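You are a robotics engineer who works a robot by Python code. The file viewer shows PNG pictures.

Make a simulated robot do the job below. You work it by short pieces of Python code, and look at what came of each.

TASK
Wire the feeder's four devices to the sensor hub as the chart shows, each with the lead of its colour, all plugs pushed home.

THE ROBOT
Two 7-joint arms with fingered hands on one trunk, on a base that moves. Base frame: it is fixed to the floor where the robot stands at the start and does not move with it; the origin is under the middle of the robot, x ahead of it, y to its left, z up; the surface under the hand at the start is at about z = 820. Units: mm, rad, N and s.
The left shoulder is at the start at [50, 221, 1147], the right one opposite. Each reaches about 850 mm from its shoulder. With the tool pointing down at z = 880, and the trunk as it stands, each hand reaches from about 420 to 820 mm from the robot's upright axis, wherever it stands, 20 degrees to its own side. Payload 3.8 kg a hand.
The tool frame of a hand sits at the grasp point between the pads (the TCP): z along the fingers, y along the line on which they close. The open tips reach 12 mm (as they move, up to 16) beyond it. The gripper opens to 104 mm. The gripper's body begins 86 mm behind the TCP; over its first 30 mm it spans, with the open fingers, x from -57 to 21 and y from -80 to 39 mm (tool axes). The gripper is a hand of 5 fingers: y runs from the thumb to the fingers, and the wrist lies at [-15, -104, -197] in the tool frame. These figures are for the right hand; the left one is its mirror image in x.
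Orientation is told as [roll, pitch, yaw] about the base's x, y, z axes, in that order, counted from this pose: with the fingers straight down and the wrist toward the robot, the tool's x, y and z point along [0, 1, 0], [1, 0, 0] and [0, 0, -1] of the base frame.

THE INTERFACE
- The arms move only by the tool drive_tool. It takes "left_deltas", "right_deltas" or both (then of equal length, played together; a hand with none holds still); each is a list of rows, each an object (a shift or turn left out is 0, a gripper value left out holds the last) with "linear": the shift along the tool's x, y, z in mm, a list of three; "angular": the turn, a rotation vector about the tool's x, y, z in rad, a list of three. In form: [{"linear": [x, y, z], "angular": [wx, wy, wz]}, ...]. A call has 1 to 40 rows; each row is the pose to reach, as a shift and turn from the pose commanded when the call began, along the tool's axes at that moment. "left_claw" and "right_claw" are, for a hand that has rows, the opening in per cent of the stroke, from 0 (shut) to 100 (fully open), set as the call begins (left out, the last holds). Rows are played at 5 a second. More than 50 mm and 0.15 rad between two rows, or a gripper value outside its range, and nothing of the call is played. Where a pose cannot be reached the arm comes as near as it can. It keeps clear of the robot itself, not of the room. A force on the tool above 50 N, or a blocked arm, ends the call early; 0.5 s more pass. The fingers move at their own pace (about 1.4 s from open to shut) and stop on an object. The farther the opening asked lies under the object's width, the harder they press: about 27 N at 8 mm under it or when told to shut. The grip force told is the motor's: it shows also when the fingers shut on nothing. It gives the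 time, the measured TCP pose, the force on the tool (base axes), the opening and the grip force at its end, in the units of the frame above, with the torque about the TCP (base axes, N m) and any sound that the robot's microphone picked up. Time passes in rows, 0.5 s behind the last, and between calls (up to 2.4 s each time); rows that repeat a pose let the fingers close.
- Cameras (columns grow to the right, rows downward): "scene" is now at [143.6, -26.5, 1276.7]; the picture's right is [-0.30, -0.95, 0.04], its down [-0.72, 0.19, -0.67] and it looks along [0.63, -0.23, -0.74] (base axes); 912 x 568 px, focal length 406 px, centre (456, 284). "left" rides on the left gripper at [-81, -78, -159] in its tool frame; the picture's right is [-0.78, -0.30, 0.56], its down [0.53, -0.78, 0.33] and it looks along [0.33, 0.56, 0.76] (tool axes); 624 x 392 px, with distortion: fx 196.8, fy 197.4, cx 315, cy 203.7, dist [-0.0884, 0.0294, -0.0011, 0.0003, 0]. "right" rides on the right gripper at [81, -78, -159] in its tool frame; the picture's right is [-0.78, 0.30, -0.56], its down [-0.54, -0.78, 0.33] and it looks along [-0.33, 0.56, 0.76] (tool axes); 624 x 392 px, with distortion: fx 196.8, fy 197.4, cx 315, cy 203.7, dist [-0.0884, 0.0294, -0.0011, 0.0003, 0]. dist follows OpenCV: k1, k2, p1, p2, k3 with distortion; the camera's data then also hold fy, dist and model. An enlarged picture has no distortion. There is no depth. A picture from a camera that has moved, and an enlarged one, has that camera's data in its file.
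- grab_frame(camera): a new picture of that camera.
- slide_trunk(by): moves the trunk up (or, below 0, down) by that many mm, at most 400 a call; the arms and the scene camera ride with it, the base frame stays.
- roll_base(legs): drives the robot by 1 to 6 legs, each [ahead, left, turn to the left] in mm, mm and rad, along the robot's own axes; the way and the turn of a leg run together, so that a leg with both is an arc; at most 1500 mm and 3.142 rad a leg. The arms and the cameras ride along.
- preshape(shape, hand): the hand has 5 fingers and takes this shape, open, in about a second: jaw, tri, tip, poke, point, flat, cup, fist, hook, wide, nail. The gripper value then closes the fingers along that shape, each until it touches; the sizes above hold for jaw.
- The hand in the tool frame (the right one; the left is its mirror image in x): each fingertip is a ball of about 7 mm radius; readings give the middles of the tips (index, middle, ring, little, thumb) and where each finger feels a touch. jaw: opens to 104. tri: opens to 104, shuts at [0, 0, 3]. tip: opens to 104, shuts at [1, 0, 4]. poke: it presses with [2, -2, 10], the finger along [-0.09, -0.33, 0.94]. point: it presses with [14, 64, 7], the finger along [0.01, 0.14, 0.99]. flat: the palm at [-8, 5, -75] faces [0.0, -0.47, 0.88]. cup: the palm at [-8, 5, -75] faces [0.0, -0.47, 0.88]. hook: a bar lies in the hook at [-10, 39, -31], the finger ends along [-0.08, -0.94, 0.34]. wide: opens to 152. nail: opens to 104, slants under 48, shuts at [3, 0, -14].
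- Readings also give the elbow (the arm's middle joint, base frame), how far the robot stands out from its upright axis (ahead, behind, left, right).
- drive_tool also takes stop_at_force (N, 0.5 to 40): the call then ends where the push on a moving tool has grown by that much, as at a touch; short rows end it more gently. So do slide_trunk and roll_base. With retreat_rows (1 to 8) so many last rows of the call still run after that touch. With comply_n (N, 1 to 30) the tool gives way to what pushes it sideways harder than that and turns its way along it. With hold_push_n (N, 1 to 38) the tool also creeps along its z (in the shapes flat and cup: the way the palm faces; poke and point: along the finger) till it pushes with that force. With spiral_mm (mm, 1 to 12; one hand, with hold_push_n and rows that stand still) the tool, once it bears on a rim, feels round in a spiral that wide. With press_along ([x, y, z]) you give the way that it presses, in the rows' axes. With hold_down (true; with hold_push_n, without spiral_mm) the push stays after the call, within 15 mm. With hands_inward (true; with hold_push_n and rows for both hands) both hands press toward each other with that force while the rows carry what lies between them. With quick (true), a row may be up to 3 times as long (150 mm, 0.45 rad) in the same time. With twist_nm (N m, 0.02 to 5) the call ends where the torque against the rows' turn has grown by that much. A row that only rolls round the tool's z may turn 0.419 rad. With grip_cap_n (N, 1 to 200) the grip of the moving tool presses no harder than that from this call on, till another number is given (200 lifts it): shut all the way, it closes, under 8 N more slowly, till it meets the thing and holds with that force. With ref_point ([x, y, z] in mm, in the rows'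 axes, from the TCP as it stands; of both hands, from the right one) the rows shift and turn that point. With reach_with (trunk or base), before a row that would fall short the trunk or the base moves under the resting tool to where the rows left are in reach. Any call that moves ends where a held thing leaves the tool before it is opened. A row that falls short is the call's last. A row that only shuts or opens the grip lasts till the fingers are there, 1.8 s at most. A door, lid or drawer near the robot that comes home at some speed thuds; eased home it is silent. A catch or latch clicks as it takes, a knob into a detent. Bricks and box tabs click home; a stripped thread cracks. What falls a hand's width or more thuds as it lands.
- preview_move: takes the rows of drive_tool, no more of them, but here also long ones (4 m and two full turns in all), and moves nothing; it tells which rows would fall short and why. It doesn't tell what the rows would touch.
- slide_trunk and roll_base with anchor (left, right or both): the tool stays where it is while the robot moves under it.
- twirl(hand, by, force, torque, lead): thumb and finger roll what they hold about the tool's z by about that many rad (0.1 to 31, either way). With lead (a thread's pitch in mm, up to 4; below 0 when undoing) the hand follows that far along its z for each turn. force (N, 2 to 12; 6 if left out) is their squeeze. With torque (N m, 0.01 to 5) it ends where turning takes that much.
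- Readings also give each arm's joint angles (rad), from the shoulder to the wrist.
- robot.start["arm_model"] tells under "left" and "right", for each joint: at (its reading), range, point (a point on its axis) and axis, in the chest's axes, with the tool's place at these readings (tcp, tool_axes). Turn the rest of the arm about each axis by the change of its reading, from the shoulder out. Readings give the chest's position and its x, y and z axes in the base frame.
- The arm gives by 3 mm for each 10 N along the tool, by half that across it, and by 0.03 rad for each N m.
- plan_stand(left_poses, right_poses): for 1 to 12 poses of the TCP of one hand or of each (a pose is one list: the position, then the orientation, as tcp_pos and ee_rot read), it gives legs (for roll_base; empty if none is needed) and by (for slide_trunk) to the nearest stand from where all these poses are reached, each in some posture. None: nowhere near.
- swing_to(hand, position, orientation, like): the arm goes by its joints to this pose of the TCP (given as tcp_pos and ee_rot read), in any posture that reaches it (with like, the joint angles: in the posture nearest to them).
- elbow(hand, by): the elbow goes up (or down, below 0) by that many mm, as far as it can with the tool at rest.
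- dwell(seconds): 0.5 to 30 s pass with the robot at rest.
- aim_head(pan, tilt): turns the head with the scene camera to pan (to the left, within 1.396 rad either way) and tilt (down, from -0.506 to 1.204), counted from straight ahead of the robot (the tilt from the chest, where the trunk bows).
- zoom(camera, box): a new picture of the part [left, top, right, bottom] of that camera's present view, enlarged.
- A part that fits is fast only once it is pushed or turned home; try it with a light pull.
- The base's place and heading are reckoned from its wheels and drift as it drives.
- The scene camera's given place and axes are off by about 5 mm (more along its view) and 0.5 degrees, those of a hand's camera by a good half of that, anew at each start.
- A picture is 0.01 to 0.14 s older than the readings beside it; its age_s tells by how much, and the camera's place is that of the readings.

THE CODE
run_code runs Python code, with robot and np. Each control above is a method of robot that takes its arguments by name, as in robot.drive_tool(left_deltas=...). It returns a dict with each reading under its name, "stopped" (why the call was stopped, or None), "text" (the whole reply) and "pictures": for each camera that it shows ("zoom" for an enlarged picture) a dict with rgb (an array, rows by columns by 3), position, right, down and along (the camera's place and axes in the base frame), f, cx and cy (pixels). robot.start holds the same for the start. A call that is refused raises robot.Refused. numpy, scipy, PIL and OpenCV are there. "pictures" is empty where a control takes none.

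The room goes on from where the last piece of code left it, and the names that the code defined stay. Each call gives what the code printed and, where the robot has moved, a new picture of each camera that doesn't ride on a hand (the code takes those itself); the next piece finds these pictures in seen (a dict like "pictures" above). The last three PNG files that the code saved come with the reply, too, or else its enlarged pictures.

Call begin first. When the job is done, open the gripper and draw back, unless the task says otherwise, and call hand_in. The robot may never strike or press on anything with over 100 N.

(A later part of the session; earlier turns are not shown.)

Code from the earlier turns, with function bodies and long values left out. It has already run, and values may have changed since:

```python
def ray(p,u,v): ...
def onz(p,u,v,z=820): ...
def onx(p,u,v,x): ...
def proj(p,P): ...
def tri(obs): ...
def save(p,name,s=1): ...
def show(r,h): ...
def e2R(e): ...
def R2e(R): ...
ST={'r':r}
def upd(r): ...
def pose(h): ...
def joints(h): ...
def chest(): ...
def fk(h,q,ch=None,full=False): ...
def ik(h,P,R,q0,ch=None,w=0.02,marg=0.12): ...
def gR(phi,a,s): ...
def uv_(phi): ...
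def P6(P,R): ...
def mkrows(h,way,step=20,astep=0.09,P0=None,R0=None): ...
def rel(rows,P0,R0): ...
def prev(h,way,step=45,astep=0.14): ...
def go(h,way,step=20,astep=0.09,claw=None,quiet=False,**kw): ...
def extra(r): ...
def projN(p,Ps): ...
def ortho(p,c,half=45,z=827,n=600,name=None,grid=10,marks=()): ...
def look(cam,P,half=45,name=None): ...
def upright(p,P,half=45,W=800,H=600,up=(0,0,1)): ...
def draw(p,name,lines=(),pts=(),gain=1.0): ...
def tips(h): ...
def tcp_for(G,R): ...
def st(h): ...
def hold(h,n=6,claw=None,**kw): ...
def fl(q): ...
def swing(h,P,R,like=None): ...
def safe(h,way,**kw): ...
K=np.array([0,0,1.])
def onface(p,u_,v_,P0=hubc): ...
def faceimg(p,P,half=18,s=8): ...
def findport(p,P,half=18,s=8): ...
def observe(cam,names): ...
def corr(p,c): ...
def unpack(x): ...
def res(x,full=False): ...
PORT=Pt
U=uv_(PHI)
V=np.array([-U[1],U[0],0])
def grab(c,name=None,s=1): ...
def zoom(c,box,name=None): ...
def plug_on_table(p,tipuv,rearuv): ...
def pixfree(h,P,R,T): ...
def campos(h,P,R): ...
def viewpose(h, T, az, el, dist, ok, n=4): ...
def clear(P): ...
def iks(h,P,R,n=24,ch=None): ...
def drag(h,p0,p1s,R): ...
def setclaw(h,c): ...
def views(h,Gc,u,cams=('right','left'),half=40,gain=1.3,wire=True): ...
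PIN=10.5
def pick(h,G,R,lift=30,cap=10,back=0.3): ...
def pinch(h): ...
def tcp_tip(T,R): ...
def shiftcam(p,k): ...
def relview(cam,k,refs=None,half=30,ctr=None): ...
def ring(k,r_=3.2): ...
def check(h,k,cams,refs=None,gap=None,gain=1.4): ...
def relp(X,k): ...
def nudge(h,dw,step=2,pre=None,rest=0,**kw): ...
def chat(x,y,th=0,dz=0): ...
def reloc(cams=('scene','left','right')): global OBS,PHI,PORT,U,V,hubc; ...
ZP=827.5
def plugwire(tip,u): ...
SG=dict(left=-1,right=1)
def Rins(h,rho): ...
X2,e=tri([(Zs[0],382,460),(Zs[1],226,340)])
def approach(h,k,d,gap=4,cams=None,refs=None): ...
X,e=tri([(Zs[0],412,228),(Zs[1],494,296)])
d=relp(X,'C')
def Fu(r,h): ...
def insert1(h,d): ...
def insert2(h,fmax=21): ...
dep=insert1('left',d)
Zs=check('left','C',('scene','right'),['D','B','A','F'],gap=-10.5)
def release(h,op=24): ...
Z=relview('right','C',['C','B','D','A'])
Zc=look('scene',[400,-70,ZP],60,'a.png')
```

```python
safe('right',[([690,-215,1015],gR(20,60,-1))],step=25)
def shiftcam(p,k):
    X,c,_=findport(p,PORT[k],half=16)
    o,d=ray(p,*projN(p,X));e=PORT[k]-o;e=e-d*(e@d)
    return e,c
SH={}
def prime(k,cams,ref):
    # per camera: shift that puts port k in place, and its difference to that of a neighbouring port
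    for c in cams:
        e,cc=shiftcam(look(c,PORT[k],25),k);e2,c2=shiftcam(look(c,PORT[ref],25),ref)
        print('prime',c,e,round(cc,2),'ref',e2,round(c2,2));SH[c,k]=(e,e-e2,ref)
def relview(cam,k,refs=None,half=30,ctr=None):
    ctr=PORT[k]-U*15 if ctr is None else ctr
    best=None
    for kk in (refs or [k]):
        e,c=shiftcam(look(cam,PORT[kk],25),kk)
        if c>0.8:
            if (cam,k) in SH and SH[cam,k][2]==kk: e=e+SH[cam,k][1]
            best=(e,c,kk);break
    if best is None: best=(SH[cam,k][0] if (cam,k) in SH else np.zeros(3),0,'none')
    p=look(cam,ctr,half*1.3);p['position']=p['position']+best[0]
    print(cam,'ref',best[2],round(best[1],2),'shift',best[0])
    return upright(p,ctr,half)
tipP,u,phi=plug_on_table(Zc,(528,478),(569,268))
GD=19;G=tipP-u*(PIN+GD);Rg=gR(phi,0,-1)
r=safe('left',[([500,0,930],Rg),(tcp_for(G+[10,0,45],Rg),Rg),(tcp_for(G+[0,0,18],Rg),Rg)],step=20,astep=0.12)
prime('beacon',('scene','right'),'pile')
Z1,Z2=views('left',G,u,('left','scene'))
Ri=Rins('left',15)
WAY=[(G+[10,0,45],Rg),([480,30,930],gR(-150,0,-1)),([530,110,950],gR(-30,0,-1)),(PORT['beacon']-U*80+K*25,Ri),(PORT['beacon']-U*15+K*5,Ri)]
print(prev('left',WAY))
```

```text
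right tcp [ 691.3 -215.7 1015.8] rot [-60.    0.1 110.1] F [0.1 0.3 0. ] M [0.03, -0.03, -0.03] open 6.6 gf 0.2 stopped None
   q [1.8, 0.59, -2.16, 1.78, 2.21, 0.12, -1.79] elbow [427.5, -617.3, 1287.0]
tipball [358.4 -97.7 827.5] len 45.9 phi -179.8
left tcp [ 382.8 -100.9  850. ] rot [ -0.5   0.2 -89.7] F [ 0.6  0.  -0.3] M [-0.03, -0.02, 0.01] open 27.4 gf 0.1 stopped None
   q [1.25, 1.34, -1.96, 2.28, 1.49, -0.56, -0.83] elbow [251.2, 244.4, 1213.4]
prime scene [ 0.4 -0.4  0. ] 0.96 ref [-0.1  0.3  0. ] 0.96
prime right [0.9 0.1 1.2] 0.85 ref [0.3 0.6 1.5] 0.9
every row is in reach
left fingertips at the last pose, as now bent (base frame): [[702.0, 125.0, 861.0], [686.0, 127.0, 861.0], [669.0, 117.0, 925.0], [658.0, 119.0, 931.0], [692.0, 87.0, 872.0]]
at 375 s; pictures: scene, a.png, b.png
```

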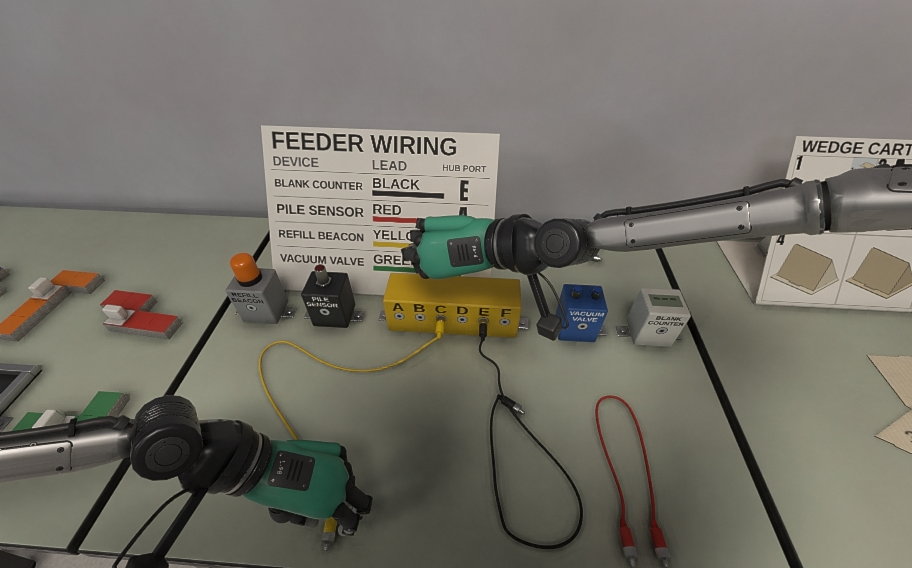

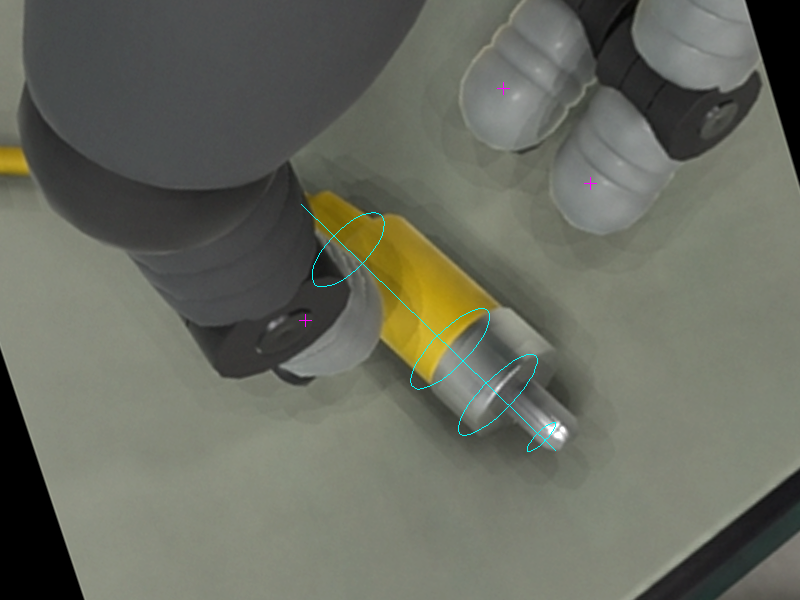

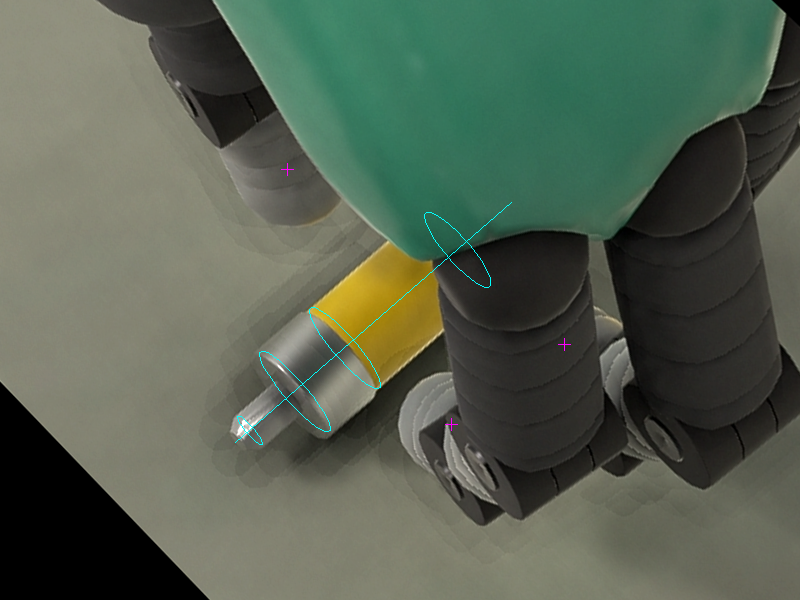

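```python
def pick2(h,Z,tipuv,phi,gd=18.5,lift=30,cap=10,zp=None):
    u=uv_(phi);G=onz(Z,*tipuv,zp or ZP)+u*(2.5-PIN-gd);R=gR(phi,0,SG[h]);P,R0=pose(h)
    d=tcp_for(G,R)-P;print('G',G,'delta',d)
    rows=mkrows(h,[(P+[d[0],d[1],0],R),(P+[d[0],d[1],0],R),(P+[d[0],d[1],d[2]+9],R)],3)+mkrows(h,[(P+[d[0],d[1],d[2]-4],R)],1.2,P0=P+[d[0],d[1],d[2]+9],R0=R)
    r=upd(robot.drive_tool(**{h+'_deltas':rel(rows,P,R0)},stop_at_force=1.5));show(r,h);st(h)
    print('   off',pose(h)[0]-tcp_for(G,R))
    if pose(h)[0][2]>(zp or ZP)+8.5: raise SystemExit('stopped high')
    r=hold(h,10,0,grip_cap_n=cap);st(h)
    P,R0=pose(h);r=upd(robot.drive_tool(**{h+'_deltas':rel(mkrows(h,[(P+K*lift,R0)],5),P,R0)}));st(h);print(r['stopped'])
    return u
u=pick2('left',Z1,(555,430),-179)
Z1,Z2=views('left',pinch('left'),u,('left','scene'))
```

```text
G [384.5 -99.2 827.5] delta [  1.7   1.7 -19.3]
left tcp [386.6 -97.5 832. ] rot [  0.2  -0.2 -89.1] F [-0.1 -0.1  1.4] M [0.04, 0.0, -0.01] open 27.4 gf 0.0 stopped stopped in row 14 (left hand): the force on the tool changed by as much as was asked; the commanded pose now lies on the row's line, as far along as the tool got
   tips [-8.7 18.6  4.2] [ -0.6 -21.2   2.9] touch [None, None, None, None, [-2.8, -24.1, 12.1]] open 27.4 gf 0.0
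   off [2.1 1.7 1.3]
   tips [-8.7 11.7  3.6] [ -0.1 -11.9   2.6] touch [[-9.1, 7.6, 3.8], [8.8, 6.5, 4.1], None, None, [0.3, -5.4, 4.6]] open 11.5 gf 9.6
   tips [-8.7 11.7  3.6] [ -0.1 -11.9   2.6] touch [[-9.0, 7.5, 4.9], [9.3, 6.9, 3.1], None, None, [0.7, -6.1, 4.4]] open 11.5 gf 10.1
None
at 383 s; pictures: scene, a.png, b.png
```

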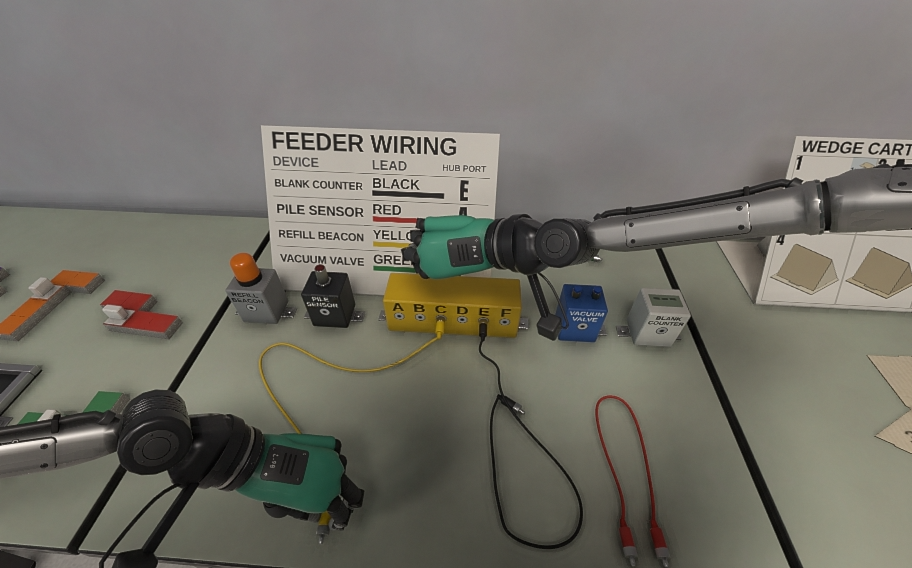

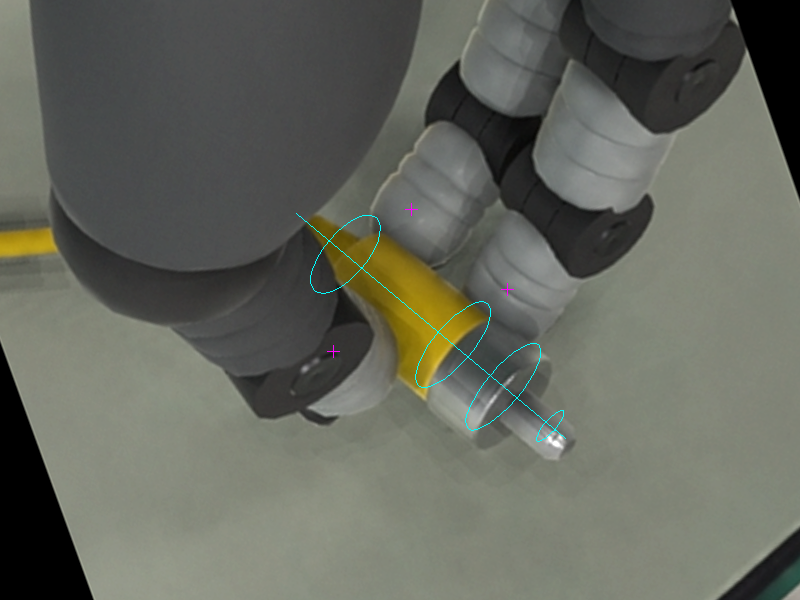

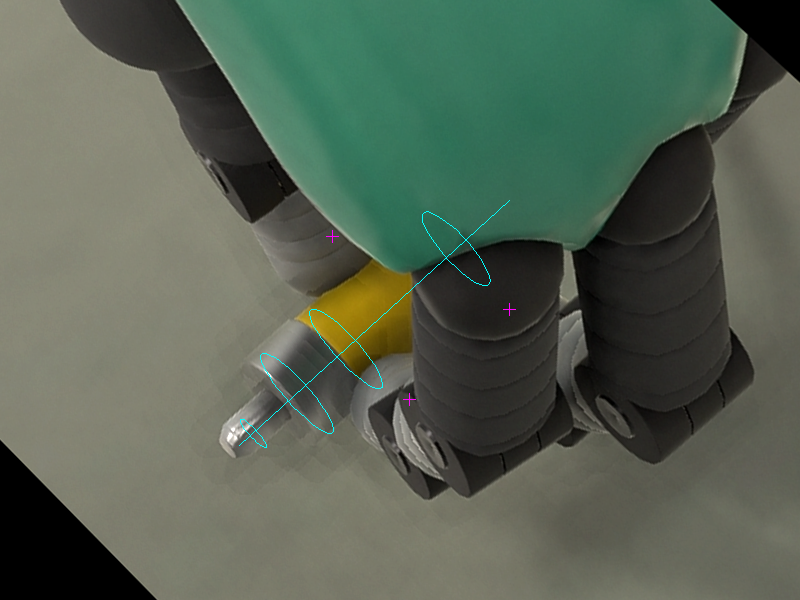

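```python
TIPT=np.array([-28.5,0.7,5.0])
r=safe('left',WAY[:3]+[(tcp_tip(PORT['beacon']-U*50+K*15,Ri),Ri),(tcp_tip(PORT['beacon']-U*25,Ri),Ri)],step=12,astep=0.08);st('left')
r=go('left',[(tcp_tip(PORT['beacon']-U*10,Ri),Ri)],step=4,stop_at_force=3)
Zs=check('left','beacon',('scene','right','left'),['beacon','pile'])
```

```text
left tcp [654.3 109.9 871.1] rot [ 0.4 15.1 86.4] F [-0.1 -0.1  0.5] M [-0.01, 0.01, -0.02] open 9.9 gf 10.4 stopped None
   q [1.38, 0.94, -1.74, 1.43, 1.13, -1.4, 2.12] elbow [355.4, 187.1, 1208.0]
   tips [-8.2 10.7  4.1] [  0.6 -12.4   3. ] touch [[-8.5, 6.7, 4.1], [8.6, 6.3, 2.9], None, None, [0.3, -8.2, 4.5]] open 9.9 gf 10.4
left tcp [670.2 107.  868.9] rot [-0.2 15.  86.3] F [-0.4  0.6  0.2] M [-0.03, -0.03, 0.0] open 9.9 gf 10.2 stopped None
model tip rel port (u,v,z) [-8.3 -0.6 -0.8]
scene ref pile 0.96 shift [ 0.7 -0.4  0.3]
right ref pile 0.9 shift [0.8 0.1 1.1]
left ref none 0 shift [0. 0. 0.]
at 396 s; pictures: scene, a.png, b.png, c.png
```

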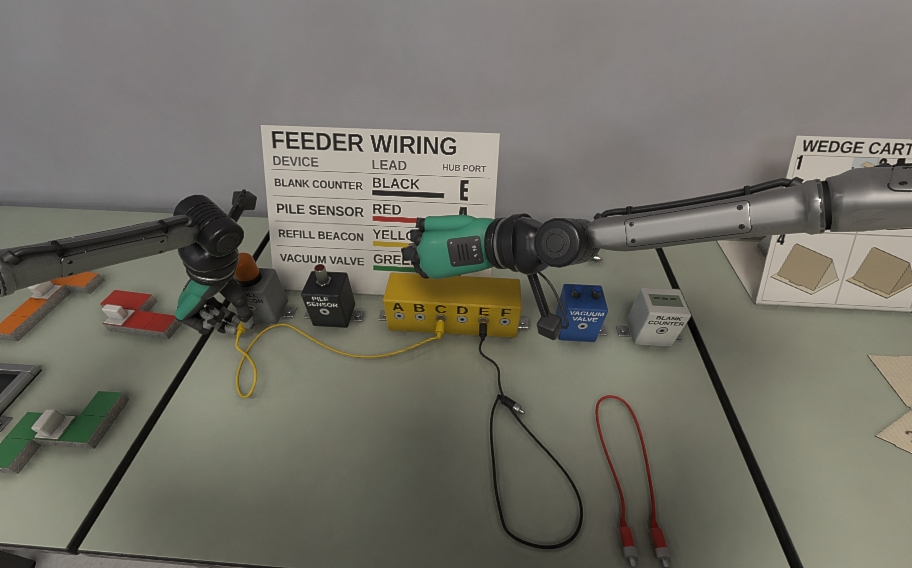

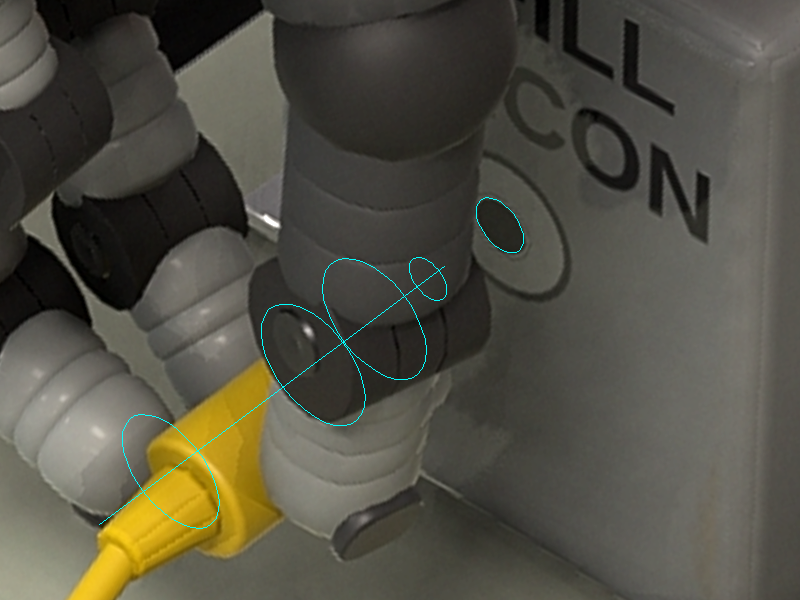

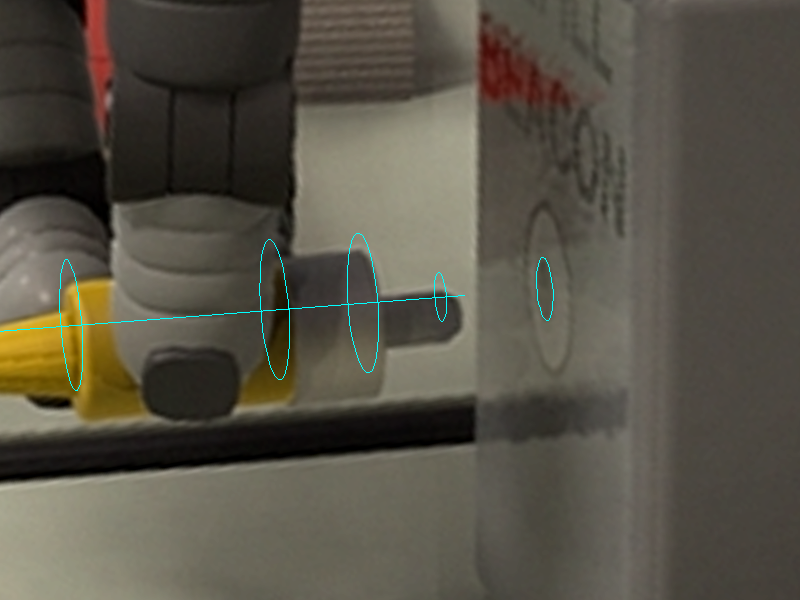

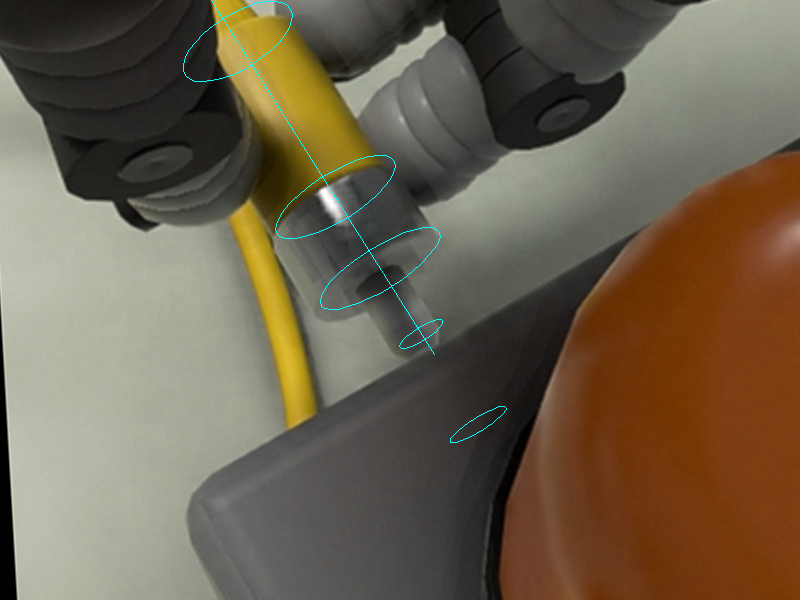

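```python
k='beacon'
X,e=tri([(Zs[1],438,317),(Zs[2],413,335)]);d=relp(X,k);print('tip RL',d,e)
X2,e=tri([(Zs[0],188,494),(Zs[1],76,352)]);print('rear SR',relp(X2,k),e)
X3,e=tri([(Zs[2],240,48),(Zs[1],76,352)]);print('rear RL',relp(X3,k),e)
X4,e=tri([(Zs[2],333,208),(Zs[1],284,330)]);print('collar rear RL',relp(X4,k),e)
```

```text
tip RL [-11.4  -0.5  -1.8] [0.2, 0.2]
rear SR [-48.1  -2.   -2. ] [0.1, 0.1]
rear RL [-48.3   0.1  -2.6] [0.5, 0.5]
collar rear RL [-27.3  -0.6  -1.8] [0.3, 0.3]
at 396 s; pictures: none, as the robot has not moved
```

```python
Zs=approach('left',k,np.array([-11.4,-2.2,-1.5]),3,('scene','right','left'),['beacon','pile'])
```

```text
moved uvz [3.2 3.8 1.8] F uvz [-0.1  0.7  0. ] stopped None
   tips [-8.2 10.7  4.1] [  0.6 -12.4   3. ] touch [[-8.6, 7.2, 3.7], [8.6, 6.3, 4.4], None, None, [-0.3, -6.3, 4.3]] open 10.3 gf 10.4
   > left_touch: [[-8.6, 7.2, 3.7], [8.6, 6.3, 4.4], -, -, [-0.3, -6.3, 4.3]]
model tip rel port (u,v,z) [-5.2  3.2  1. ]
scene ref pile 0.96 shift [ 0.4 -0.5  0.1]
right ref pile 0.9 shift [0.8 0.2 1.2]
left ref none 0 shift [0. 0. 0.]
at 397 s; pictures: scene, a.png, b.png, c.png
```

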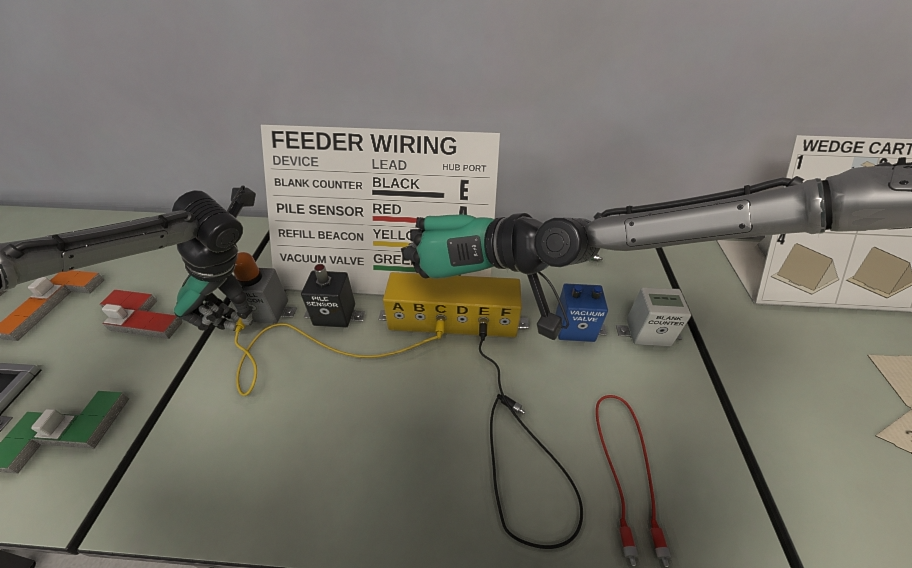

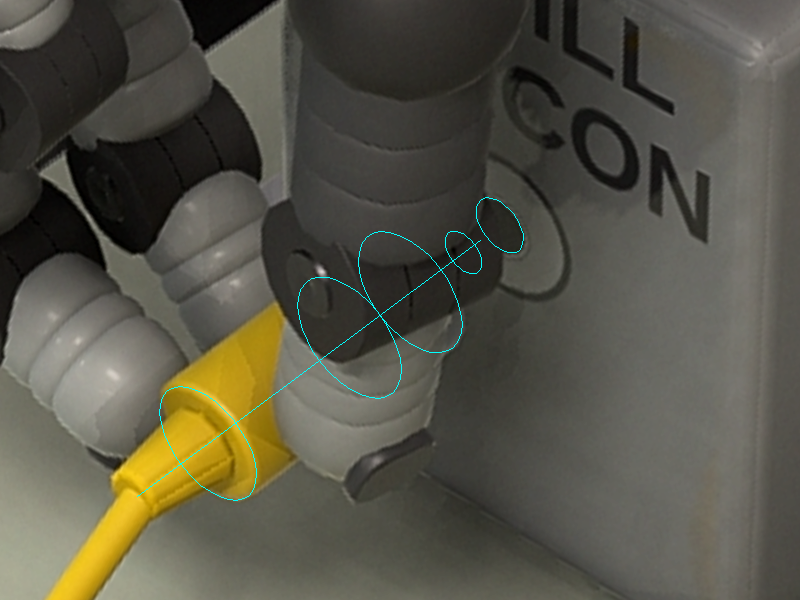

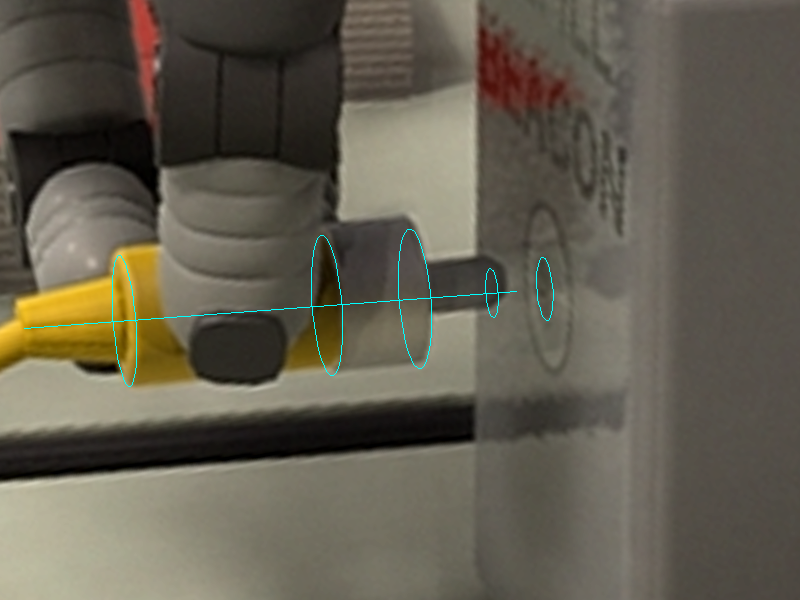

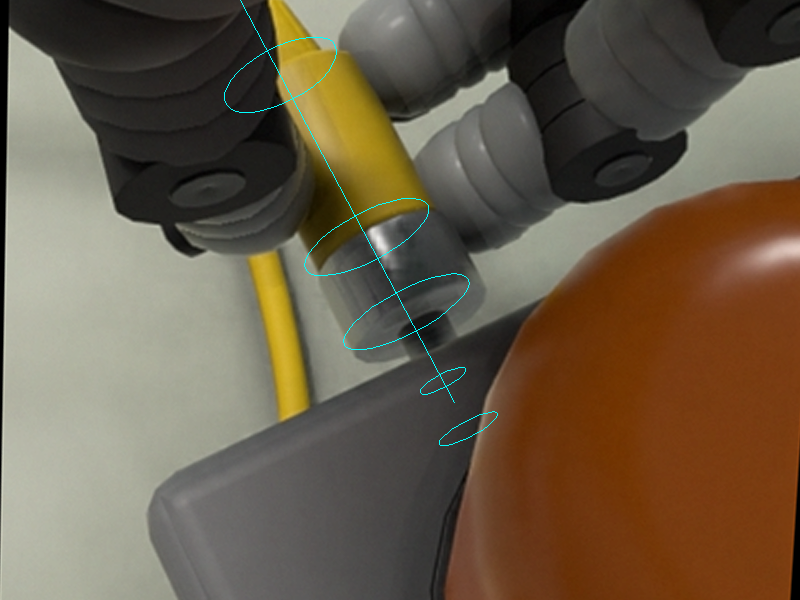

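```python
dep=insert1('left',np.array([-6.2,-0.5,1.1]))
if dep>3.5: insert2('left')
Zs=check('left',k,('scene','right'),['pile'],gap=-10.5)
```

```text
moved uvz [ 9.7  0.4 -0.5] F uvz [-5.6  0.9 -0.4] stopped None
   tips [-8.2 10.7  4.1] [  1.7 -11.9   3.1] touch [[-9.3, 7.0, 3.9], [9.1, 8.2, 3.9], None, None, [1.6, -5.6, 4.8]] open 10.3 gf 9.9
   > left_touch: [[-9.3, 7.0, 3.9], [9.1, 8.2, 3.9], -, -, [1.6, -5.6, 4.8]]
depth 6.0
moved uvz [ 4.   0.1 -1.2] F uvz [-11.3   1.1   0.1] stopped None
   tips [-7.2 11.3  3.1] [  1.6 -10.1   1.8] touch [[-8.4, 7.2, 3.9], [7.8, 7.7, 3.5], None, None, [2.0, -7.1, 3.0]] open 10.2 gf 15.1
   > left_touch: [[-8.4, 7.2, 3.9], [7.8, 7.7, 3.5], -, -, [2.0, -7.1, 3.0]]
moved uvz [ 2.  -0.6  0.7] F uvz [-11.7  -0.    2. ] stopped None
   tips [-7.  11.2  4.3] [  1.5 -11.7   1.1] touch [[-8.3, 6.6, 3.5], [7.9, 7.3, 3.7], None, None, [1.0, -6.4, 3.7]] open 8.5 gf 19.3
   SOUND heard snap
   > left_touch: [[-8.3, 6.6, 3.5], [7.9, 7.3, 3.7], -, -, [1.0, -6.4, 3.7]]
   > heard: snap
moved uvz [ 2.5 -0.3  0.3] F uvz [-14.8  -0.2   2.4] stopped None
   tips [-7.5 11.   3.7] [  0.8 -11.9   3. ] touch [[-9.7, 7.0, 3.9], [9.5, 5.3, 3.9], None, None, [1.1, -7.3, 4.2]] open 8.6 gf 19.8
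   > left_touch: [[-9.7, 7.0, 3.9], [9.5, 5.3, 3.9], -, -, [1.1, -7.3, 4.2]]
heard True
model tip rel port (u,v,z) [13.1  2.8  0.2]
scene ref pile 0.96 shift [ 0.4 -0.6  0. ]
right ref pile 0.89 shift [-0.3  0.8  1.5]
at 407 s; pictures: scene, a.png, b.png
```

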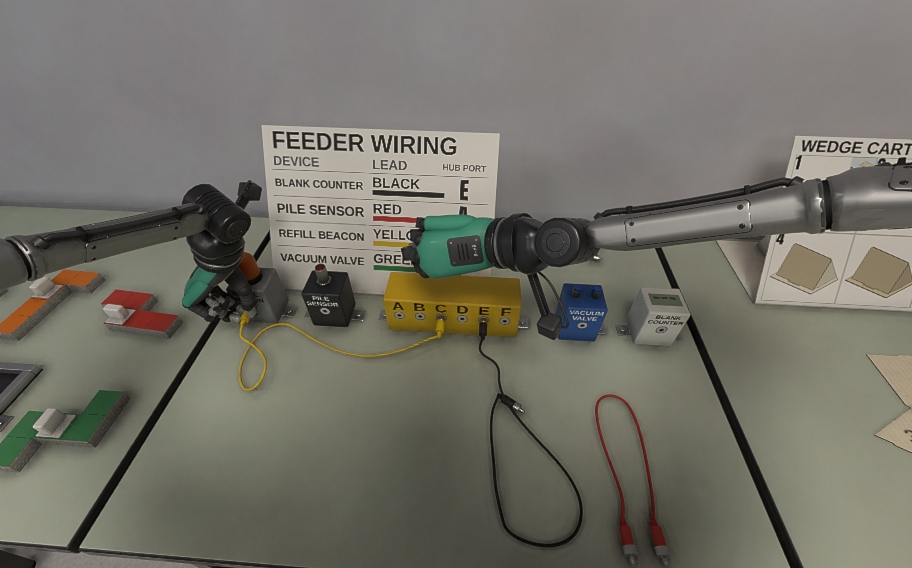

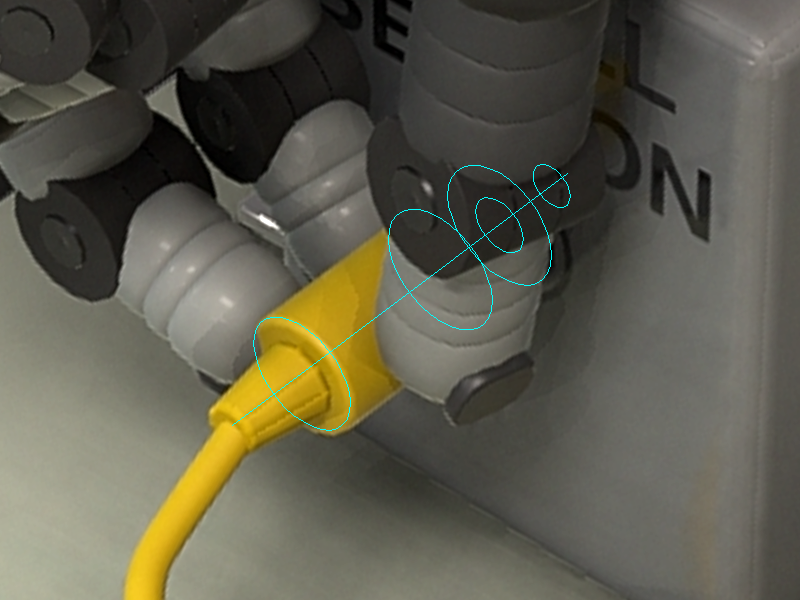

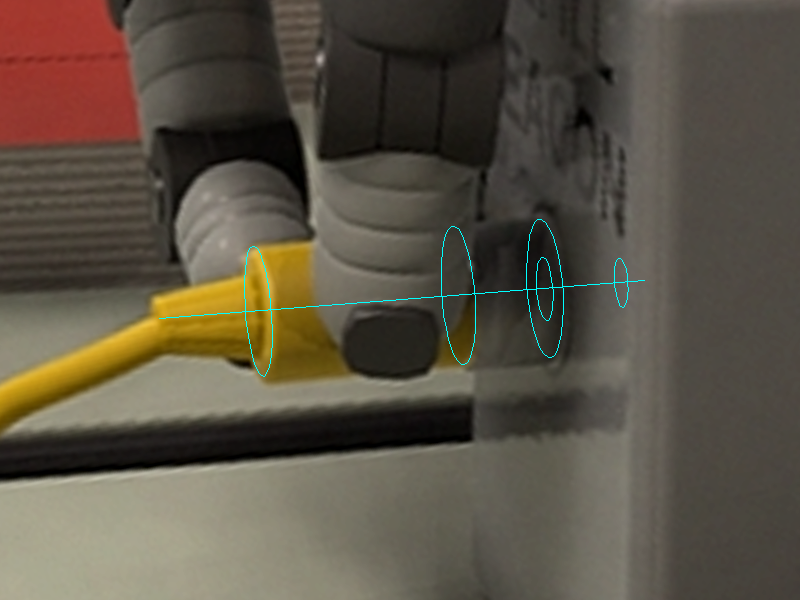

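```python
release('left')
r=safe('left',[([600,90,980],gR(-30,0,-1))],step=20)
Z=relview('right',k,['pile']);draw(Z,'b.png',(),(),1.4)
safe('right',[([660,-620,1080],gR(20,60,-1))],step=25)
upd(robot.aim_head(pan=-0.3,tilt=0.85))
Zc=look('scene',[390,-490,ZP],60,'a.png')
```

```text
pull 5.0 F -6.3 None
  pull 3.3 F -3.3 None
  pull 2.2 F 2.9 None
   tips [-8.6 18.9  3.7] [ -0.5 -20.6   3.4] touch None open 24.6 gf 0.0
left tcp [675.8 121.5 913.5] rot [-0.4 14.8 86.3] F [-0.2 -0.2  0.2] M [-0.01, 0.0, 0.02] open 24.7 gf 0.0 stopped None
left tcp [598.8  87.9 981.2] rot [-0.4  0.1 60.1] F [-0.1  0.  -0.7] M [0.04, 0.01, -0.06] open 24.7 gf 0.0 stopped None
   q [1.59, 1.19, -1.78, 2.04, 0.85, -1.6, 1.96] elbow [302.1, 229.7, 1251.0]
right ref pile 0.89 shift [-0.4  0.7  1.2]
right tcp [ 662.8 -619.7 1080.3] rot [-60.   -0.1 110.1] F [-0.7  0.   0.5] M [0.02, -0.01, 0.0] open 6.7 gf 0.1 stopped None
   q [1.11, 1.49, -1.22, 1.55, 2.72, -1.0, -2.73] elbow [220.0, -763.1, 1241.7]
at 423 s; pictures: scene, b.png, a.png
```

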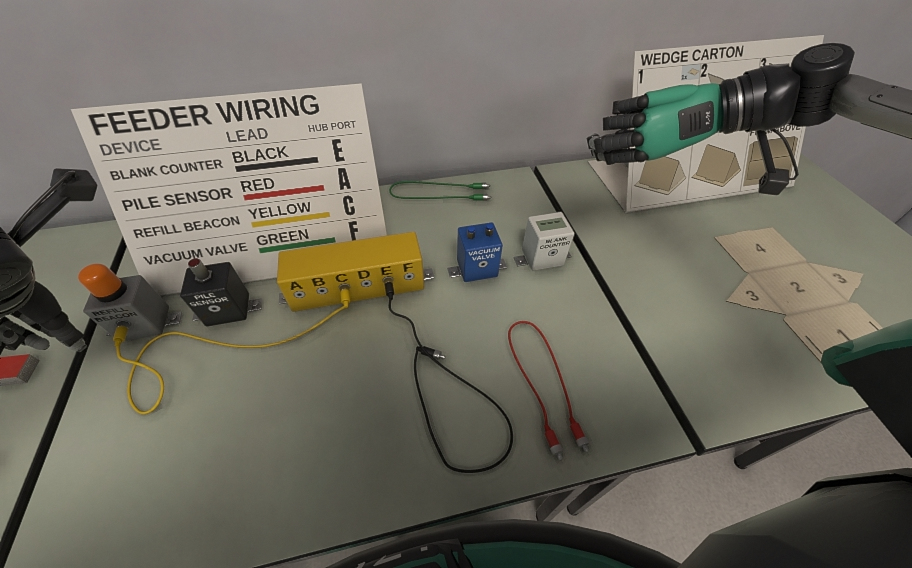

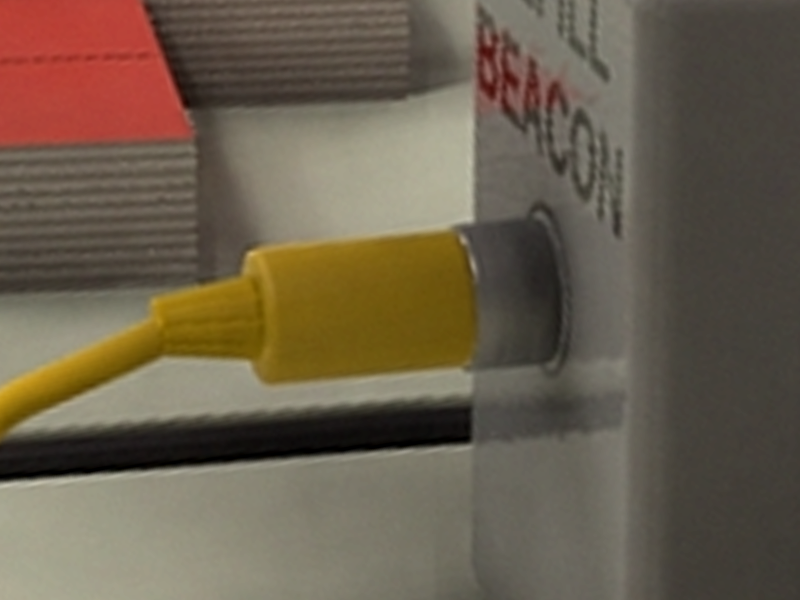

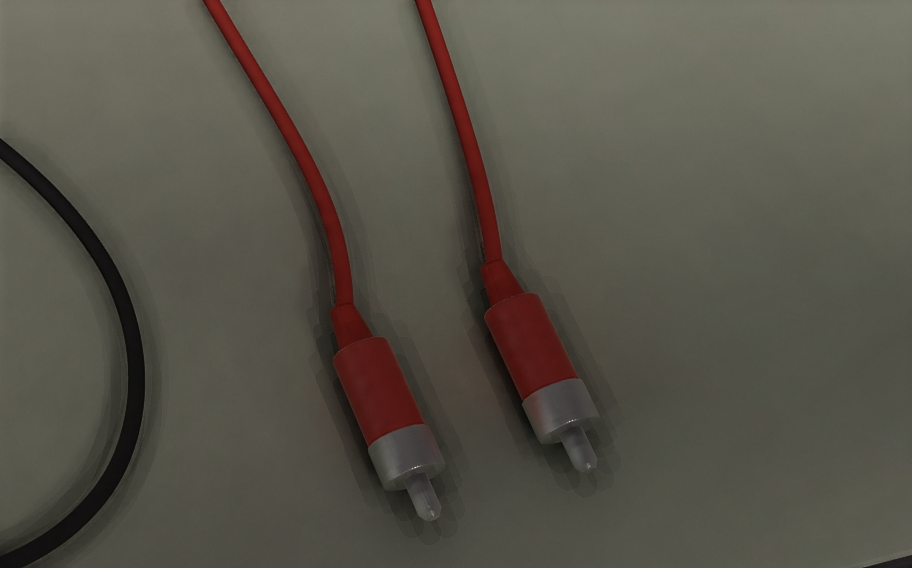

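```python
tipP,u,phi=plug_on_table(Zc,(428,510),(345,309))
G=tipP-u*(PIN+GD);Rg=gR(phi,0,-1)
setclaw('left',23)
r=safe('left',[([560,-150,960],gR(-110,0,-1)),([470,-400,920],Rg),(tcp_for(G+[0,0,45],Rg),Rg),(tcp_for(G+[0,0,18],Rg),Rg)],step=20,astep=0.12)
Z1,Z2=views('left',G,u,('left','scene'))
WAY=[(G+[0,0,45],Rg),([480,-450,1000],gR(-140,20,-1)),([520,-440,1330],gR(-100,65,-1)),([520,-230,1330],gR(-100,65,-1))]
print(prev('left',WAY))
```

```text
tipball [ 345.5 -461.3  827.5] len 46.3 phi 178.5
left tcp [ 373.5 -458.9  849.2] rot [  0.1  -0.1 -91.4] F [ 0.   0.2 -0.2] M [0.02, 0.0, 0.02] open 24.5 gf 0.1 stopped None
   q [1.37, 0.0, -2.02, 1.74, 0.94, -0.57, 0.46] elbow [447.0, -58.8, 1178.1]
every row is in reach
left fingertips at the last pose, as now bent (base frame): [[539.0, -241.0, 1334.0], [540.0, -234.0, 1318.0], [525.0, -170.0, 1328.0], [526.0, -159.0, 1321.0], [501.0, -230.0, 1327.0]]
at 433 s; pictures: scene, a.png, b.png
```

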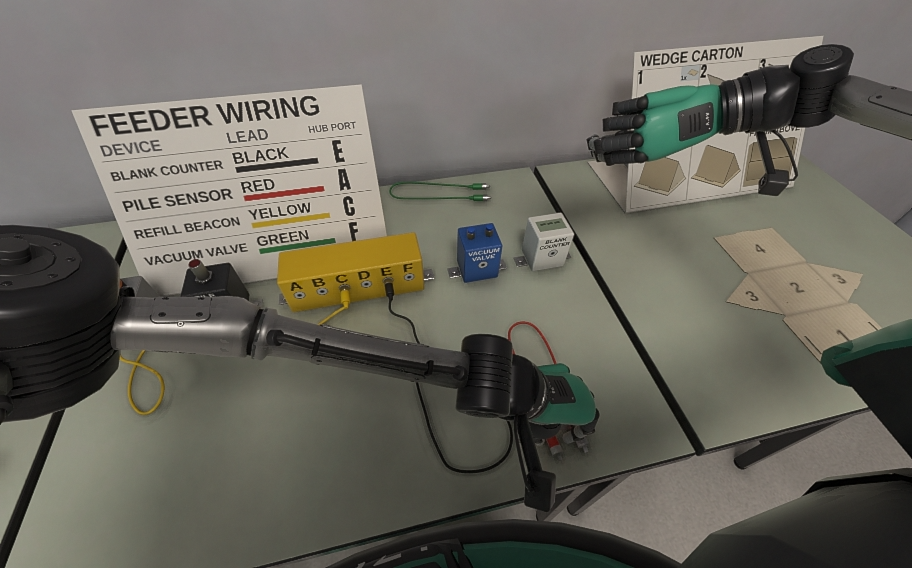

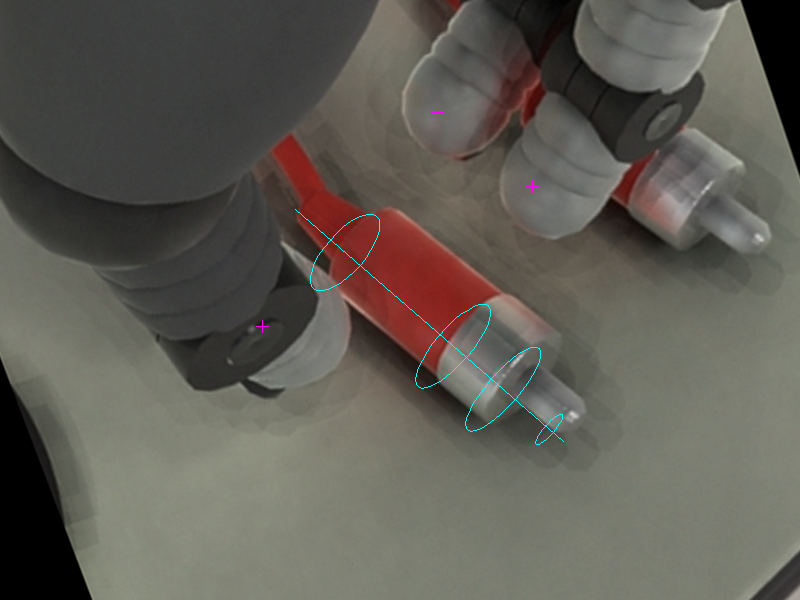

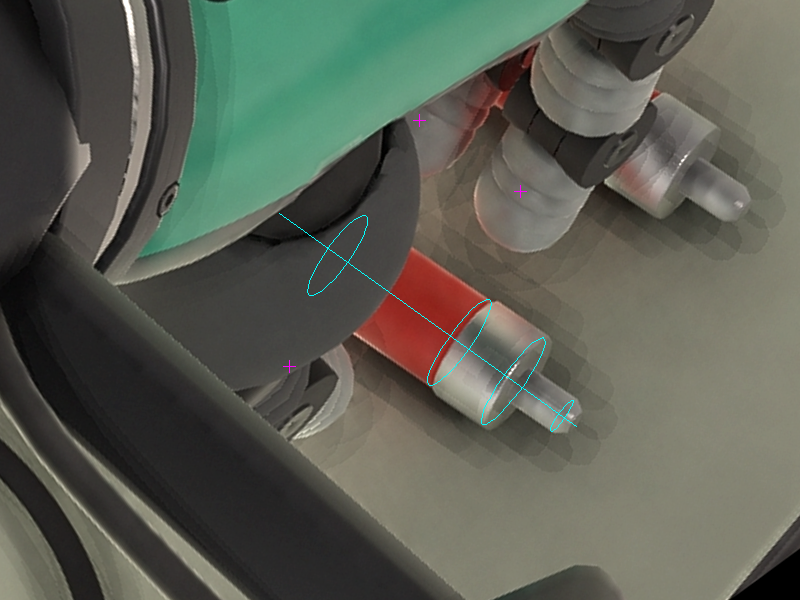

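```python
u=pick2('left',Z1,(565,412),179.5,gd=18,cap=12)
Z1,Z2=views('left',pinch('left'),u,('left','scene'))
```

```text
G [ 371.7 -464.7  827.5] delta [ -1.8  -5.8 -18.5]
left tcp [ 371.2 -465.6  836. ] rot [  0.1  -0.2 -90.9] F [0.2 0.2 0.5] M [0.0, -0.03, -0.02] open 23.6 gf 0.1 stopped stopped in row 13 (left hand): the force on the tool changed by as much as was asked; the commanded pose now lies on the row's line, as far along as the tool got
   tips [-8.6 18.9  3.7] [  0.  -18.9   3.3] touch [None, [7.8, 31.1, 4.0], None, None, None] open 23.6 gf 0.1
   off [-0.5 -0.9  5.3]
   tips [-7.8  8.4  3. ] [ 0.4 -8.6  2.3] touch [[-9.6, 3.1, 6.4], [6.9, 4.5, 9.2], None, None, [-0.5, -5.6, 5.9]] open 7.9 gf 4.4
   tips [-9.   6.5  4.5] [ 0.6 -6.6  3. ] touch None open 0.0 gf 4.1
stopped in row 4 (left hand): the held thing left the tool; the commanded pose is now the measured one
at 440 s; pictures: scene, a.png, b.png
```

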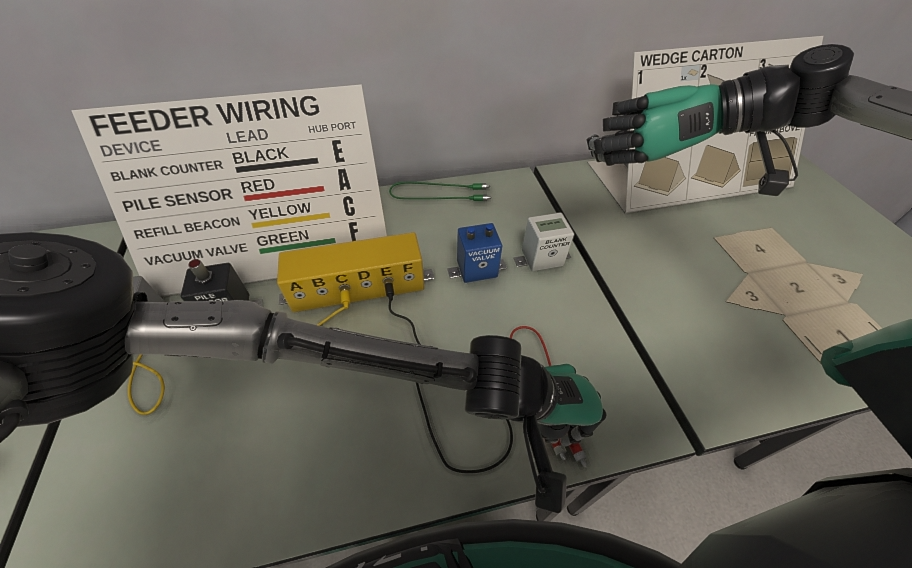

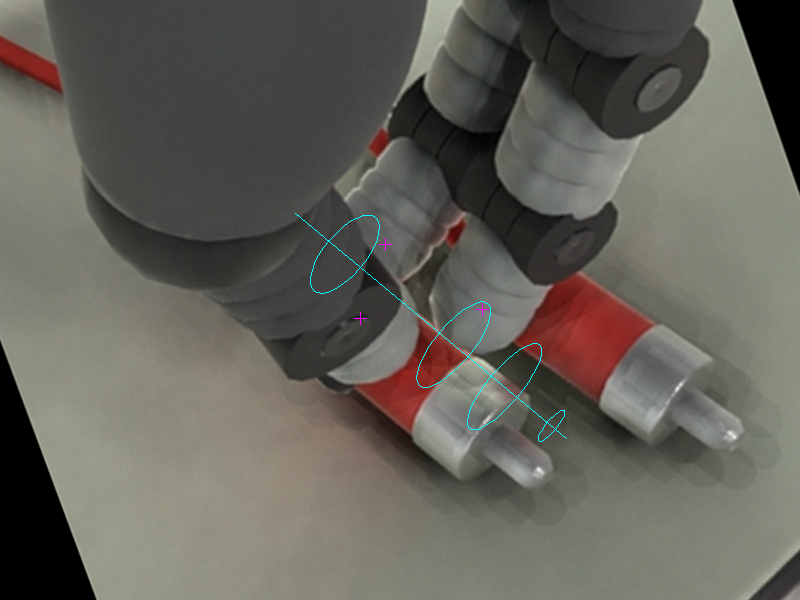

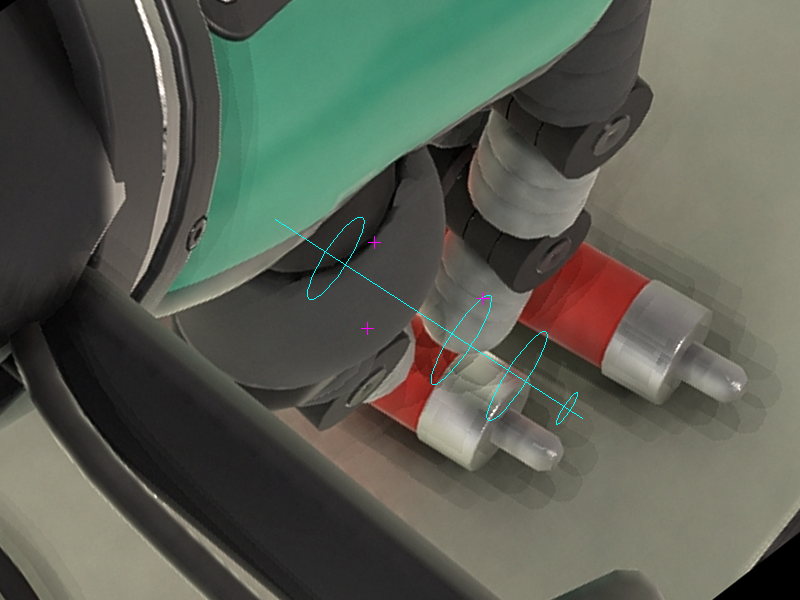

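```python
P,R=pose('left')
r=safe('left',[(P+[0,0,40],R),([480,-330,950],Rg)],step=15)
Zc=look('scene',[420,-480,ZP],100,'a.png')
ortho(Zc,[420,-480],110,z=ZP,n=800,name='b.png',grid=20)
```

```text
left tcp [ 481.5 -327.   950.1] rot [  0.1  -0.3 -91.4] F [-1.  -0.5  1.1] M [-0.01, 0.02, -0.01] open 0.0 gf 11.9 stopped None
   q [1.66, 0.49, -1.94, 1.96, 1.6, -0.59, -0.21] elbow [439.4, 81.2, 1257.8]
at 444 s; pictures: scene, a.png, b.png
```

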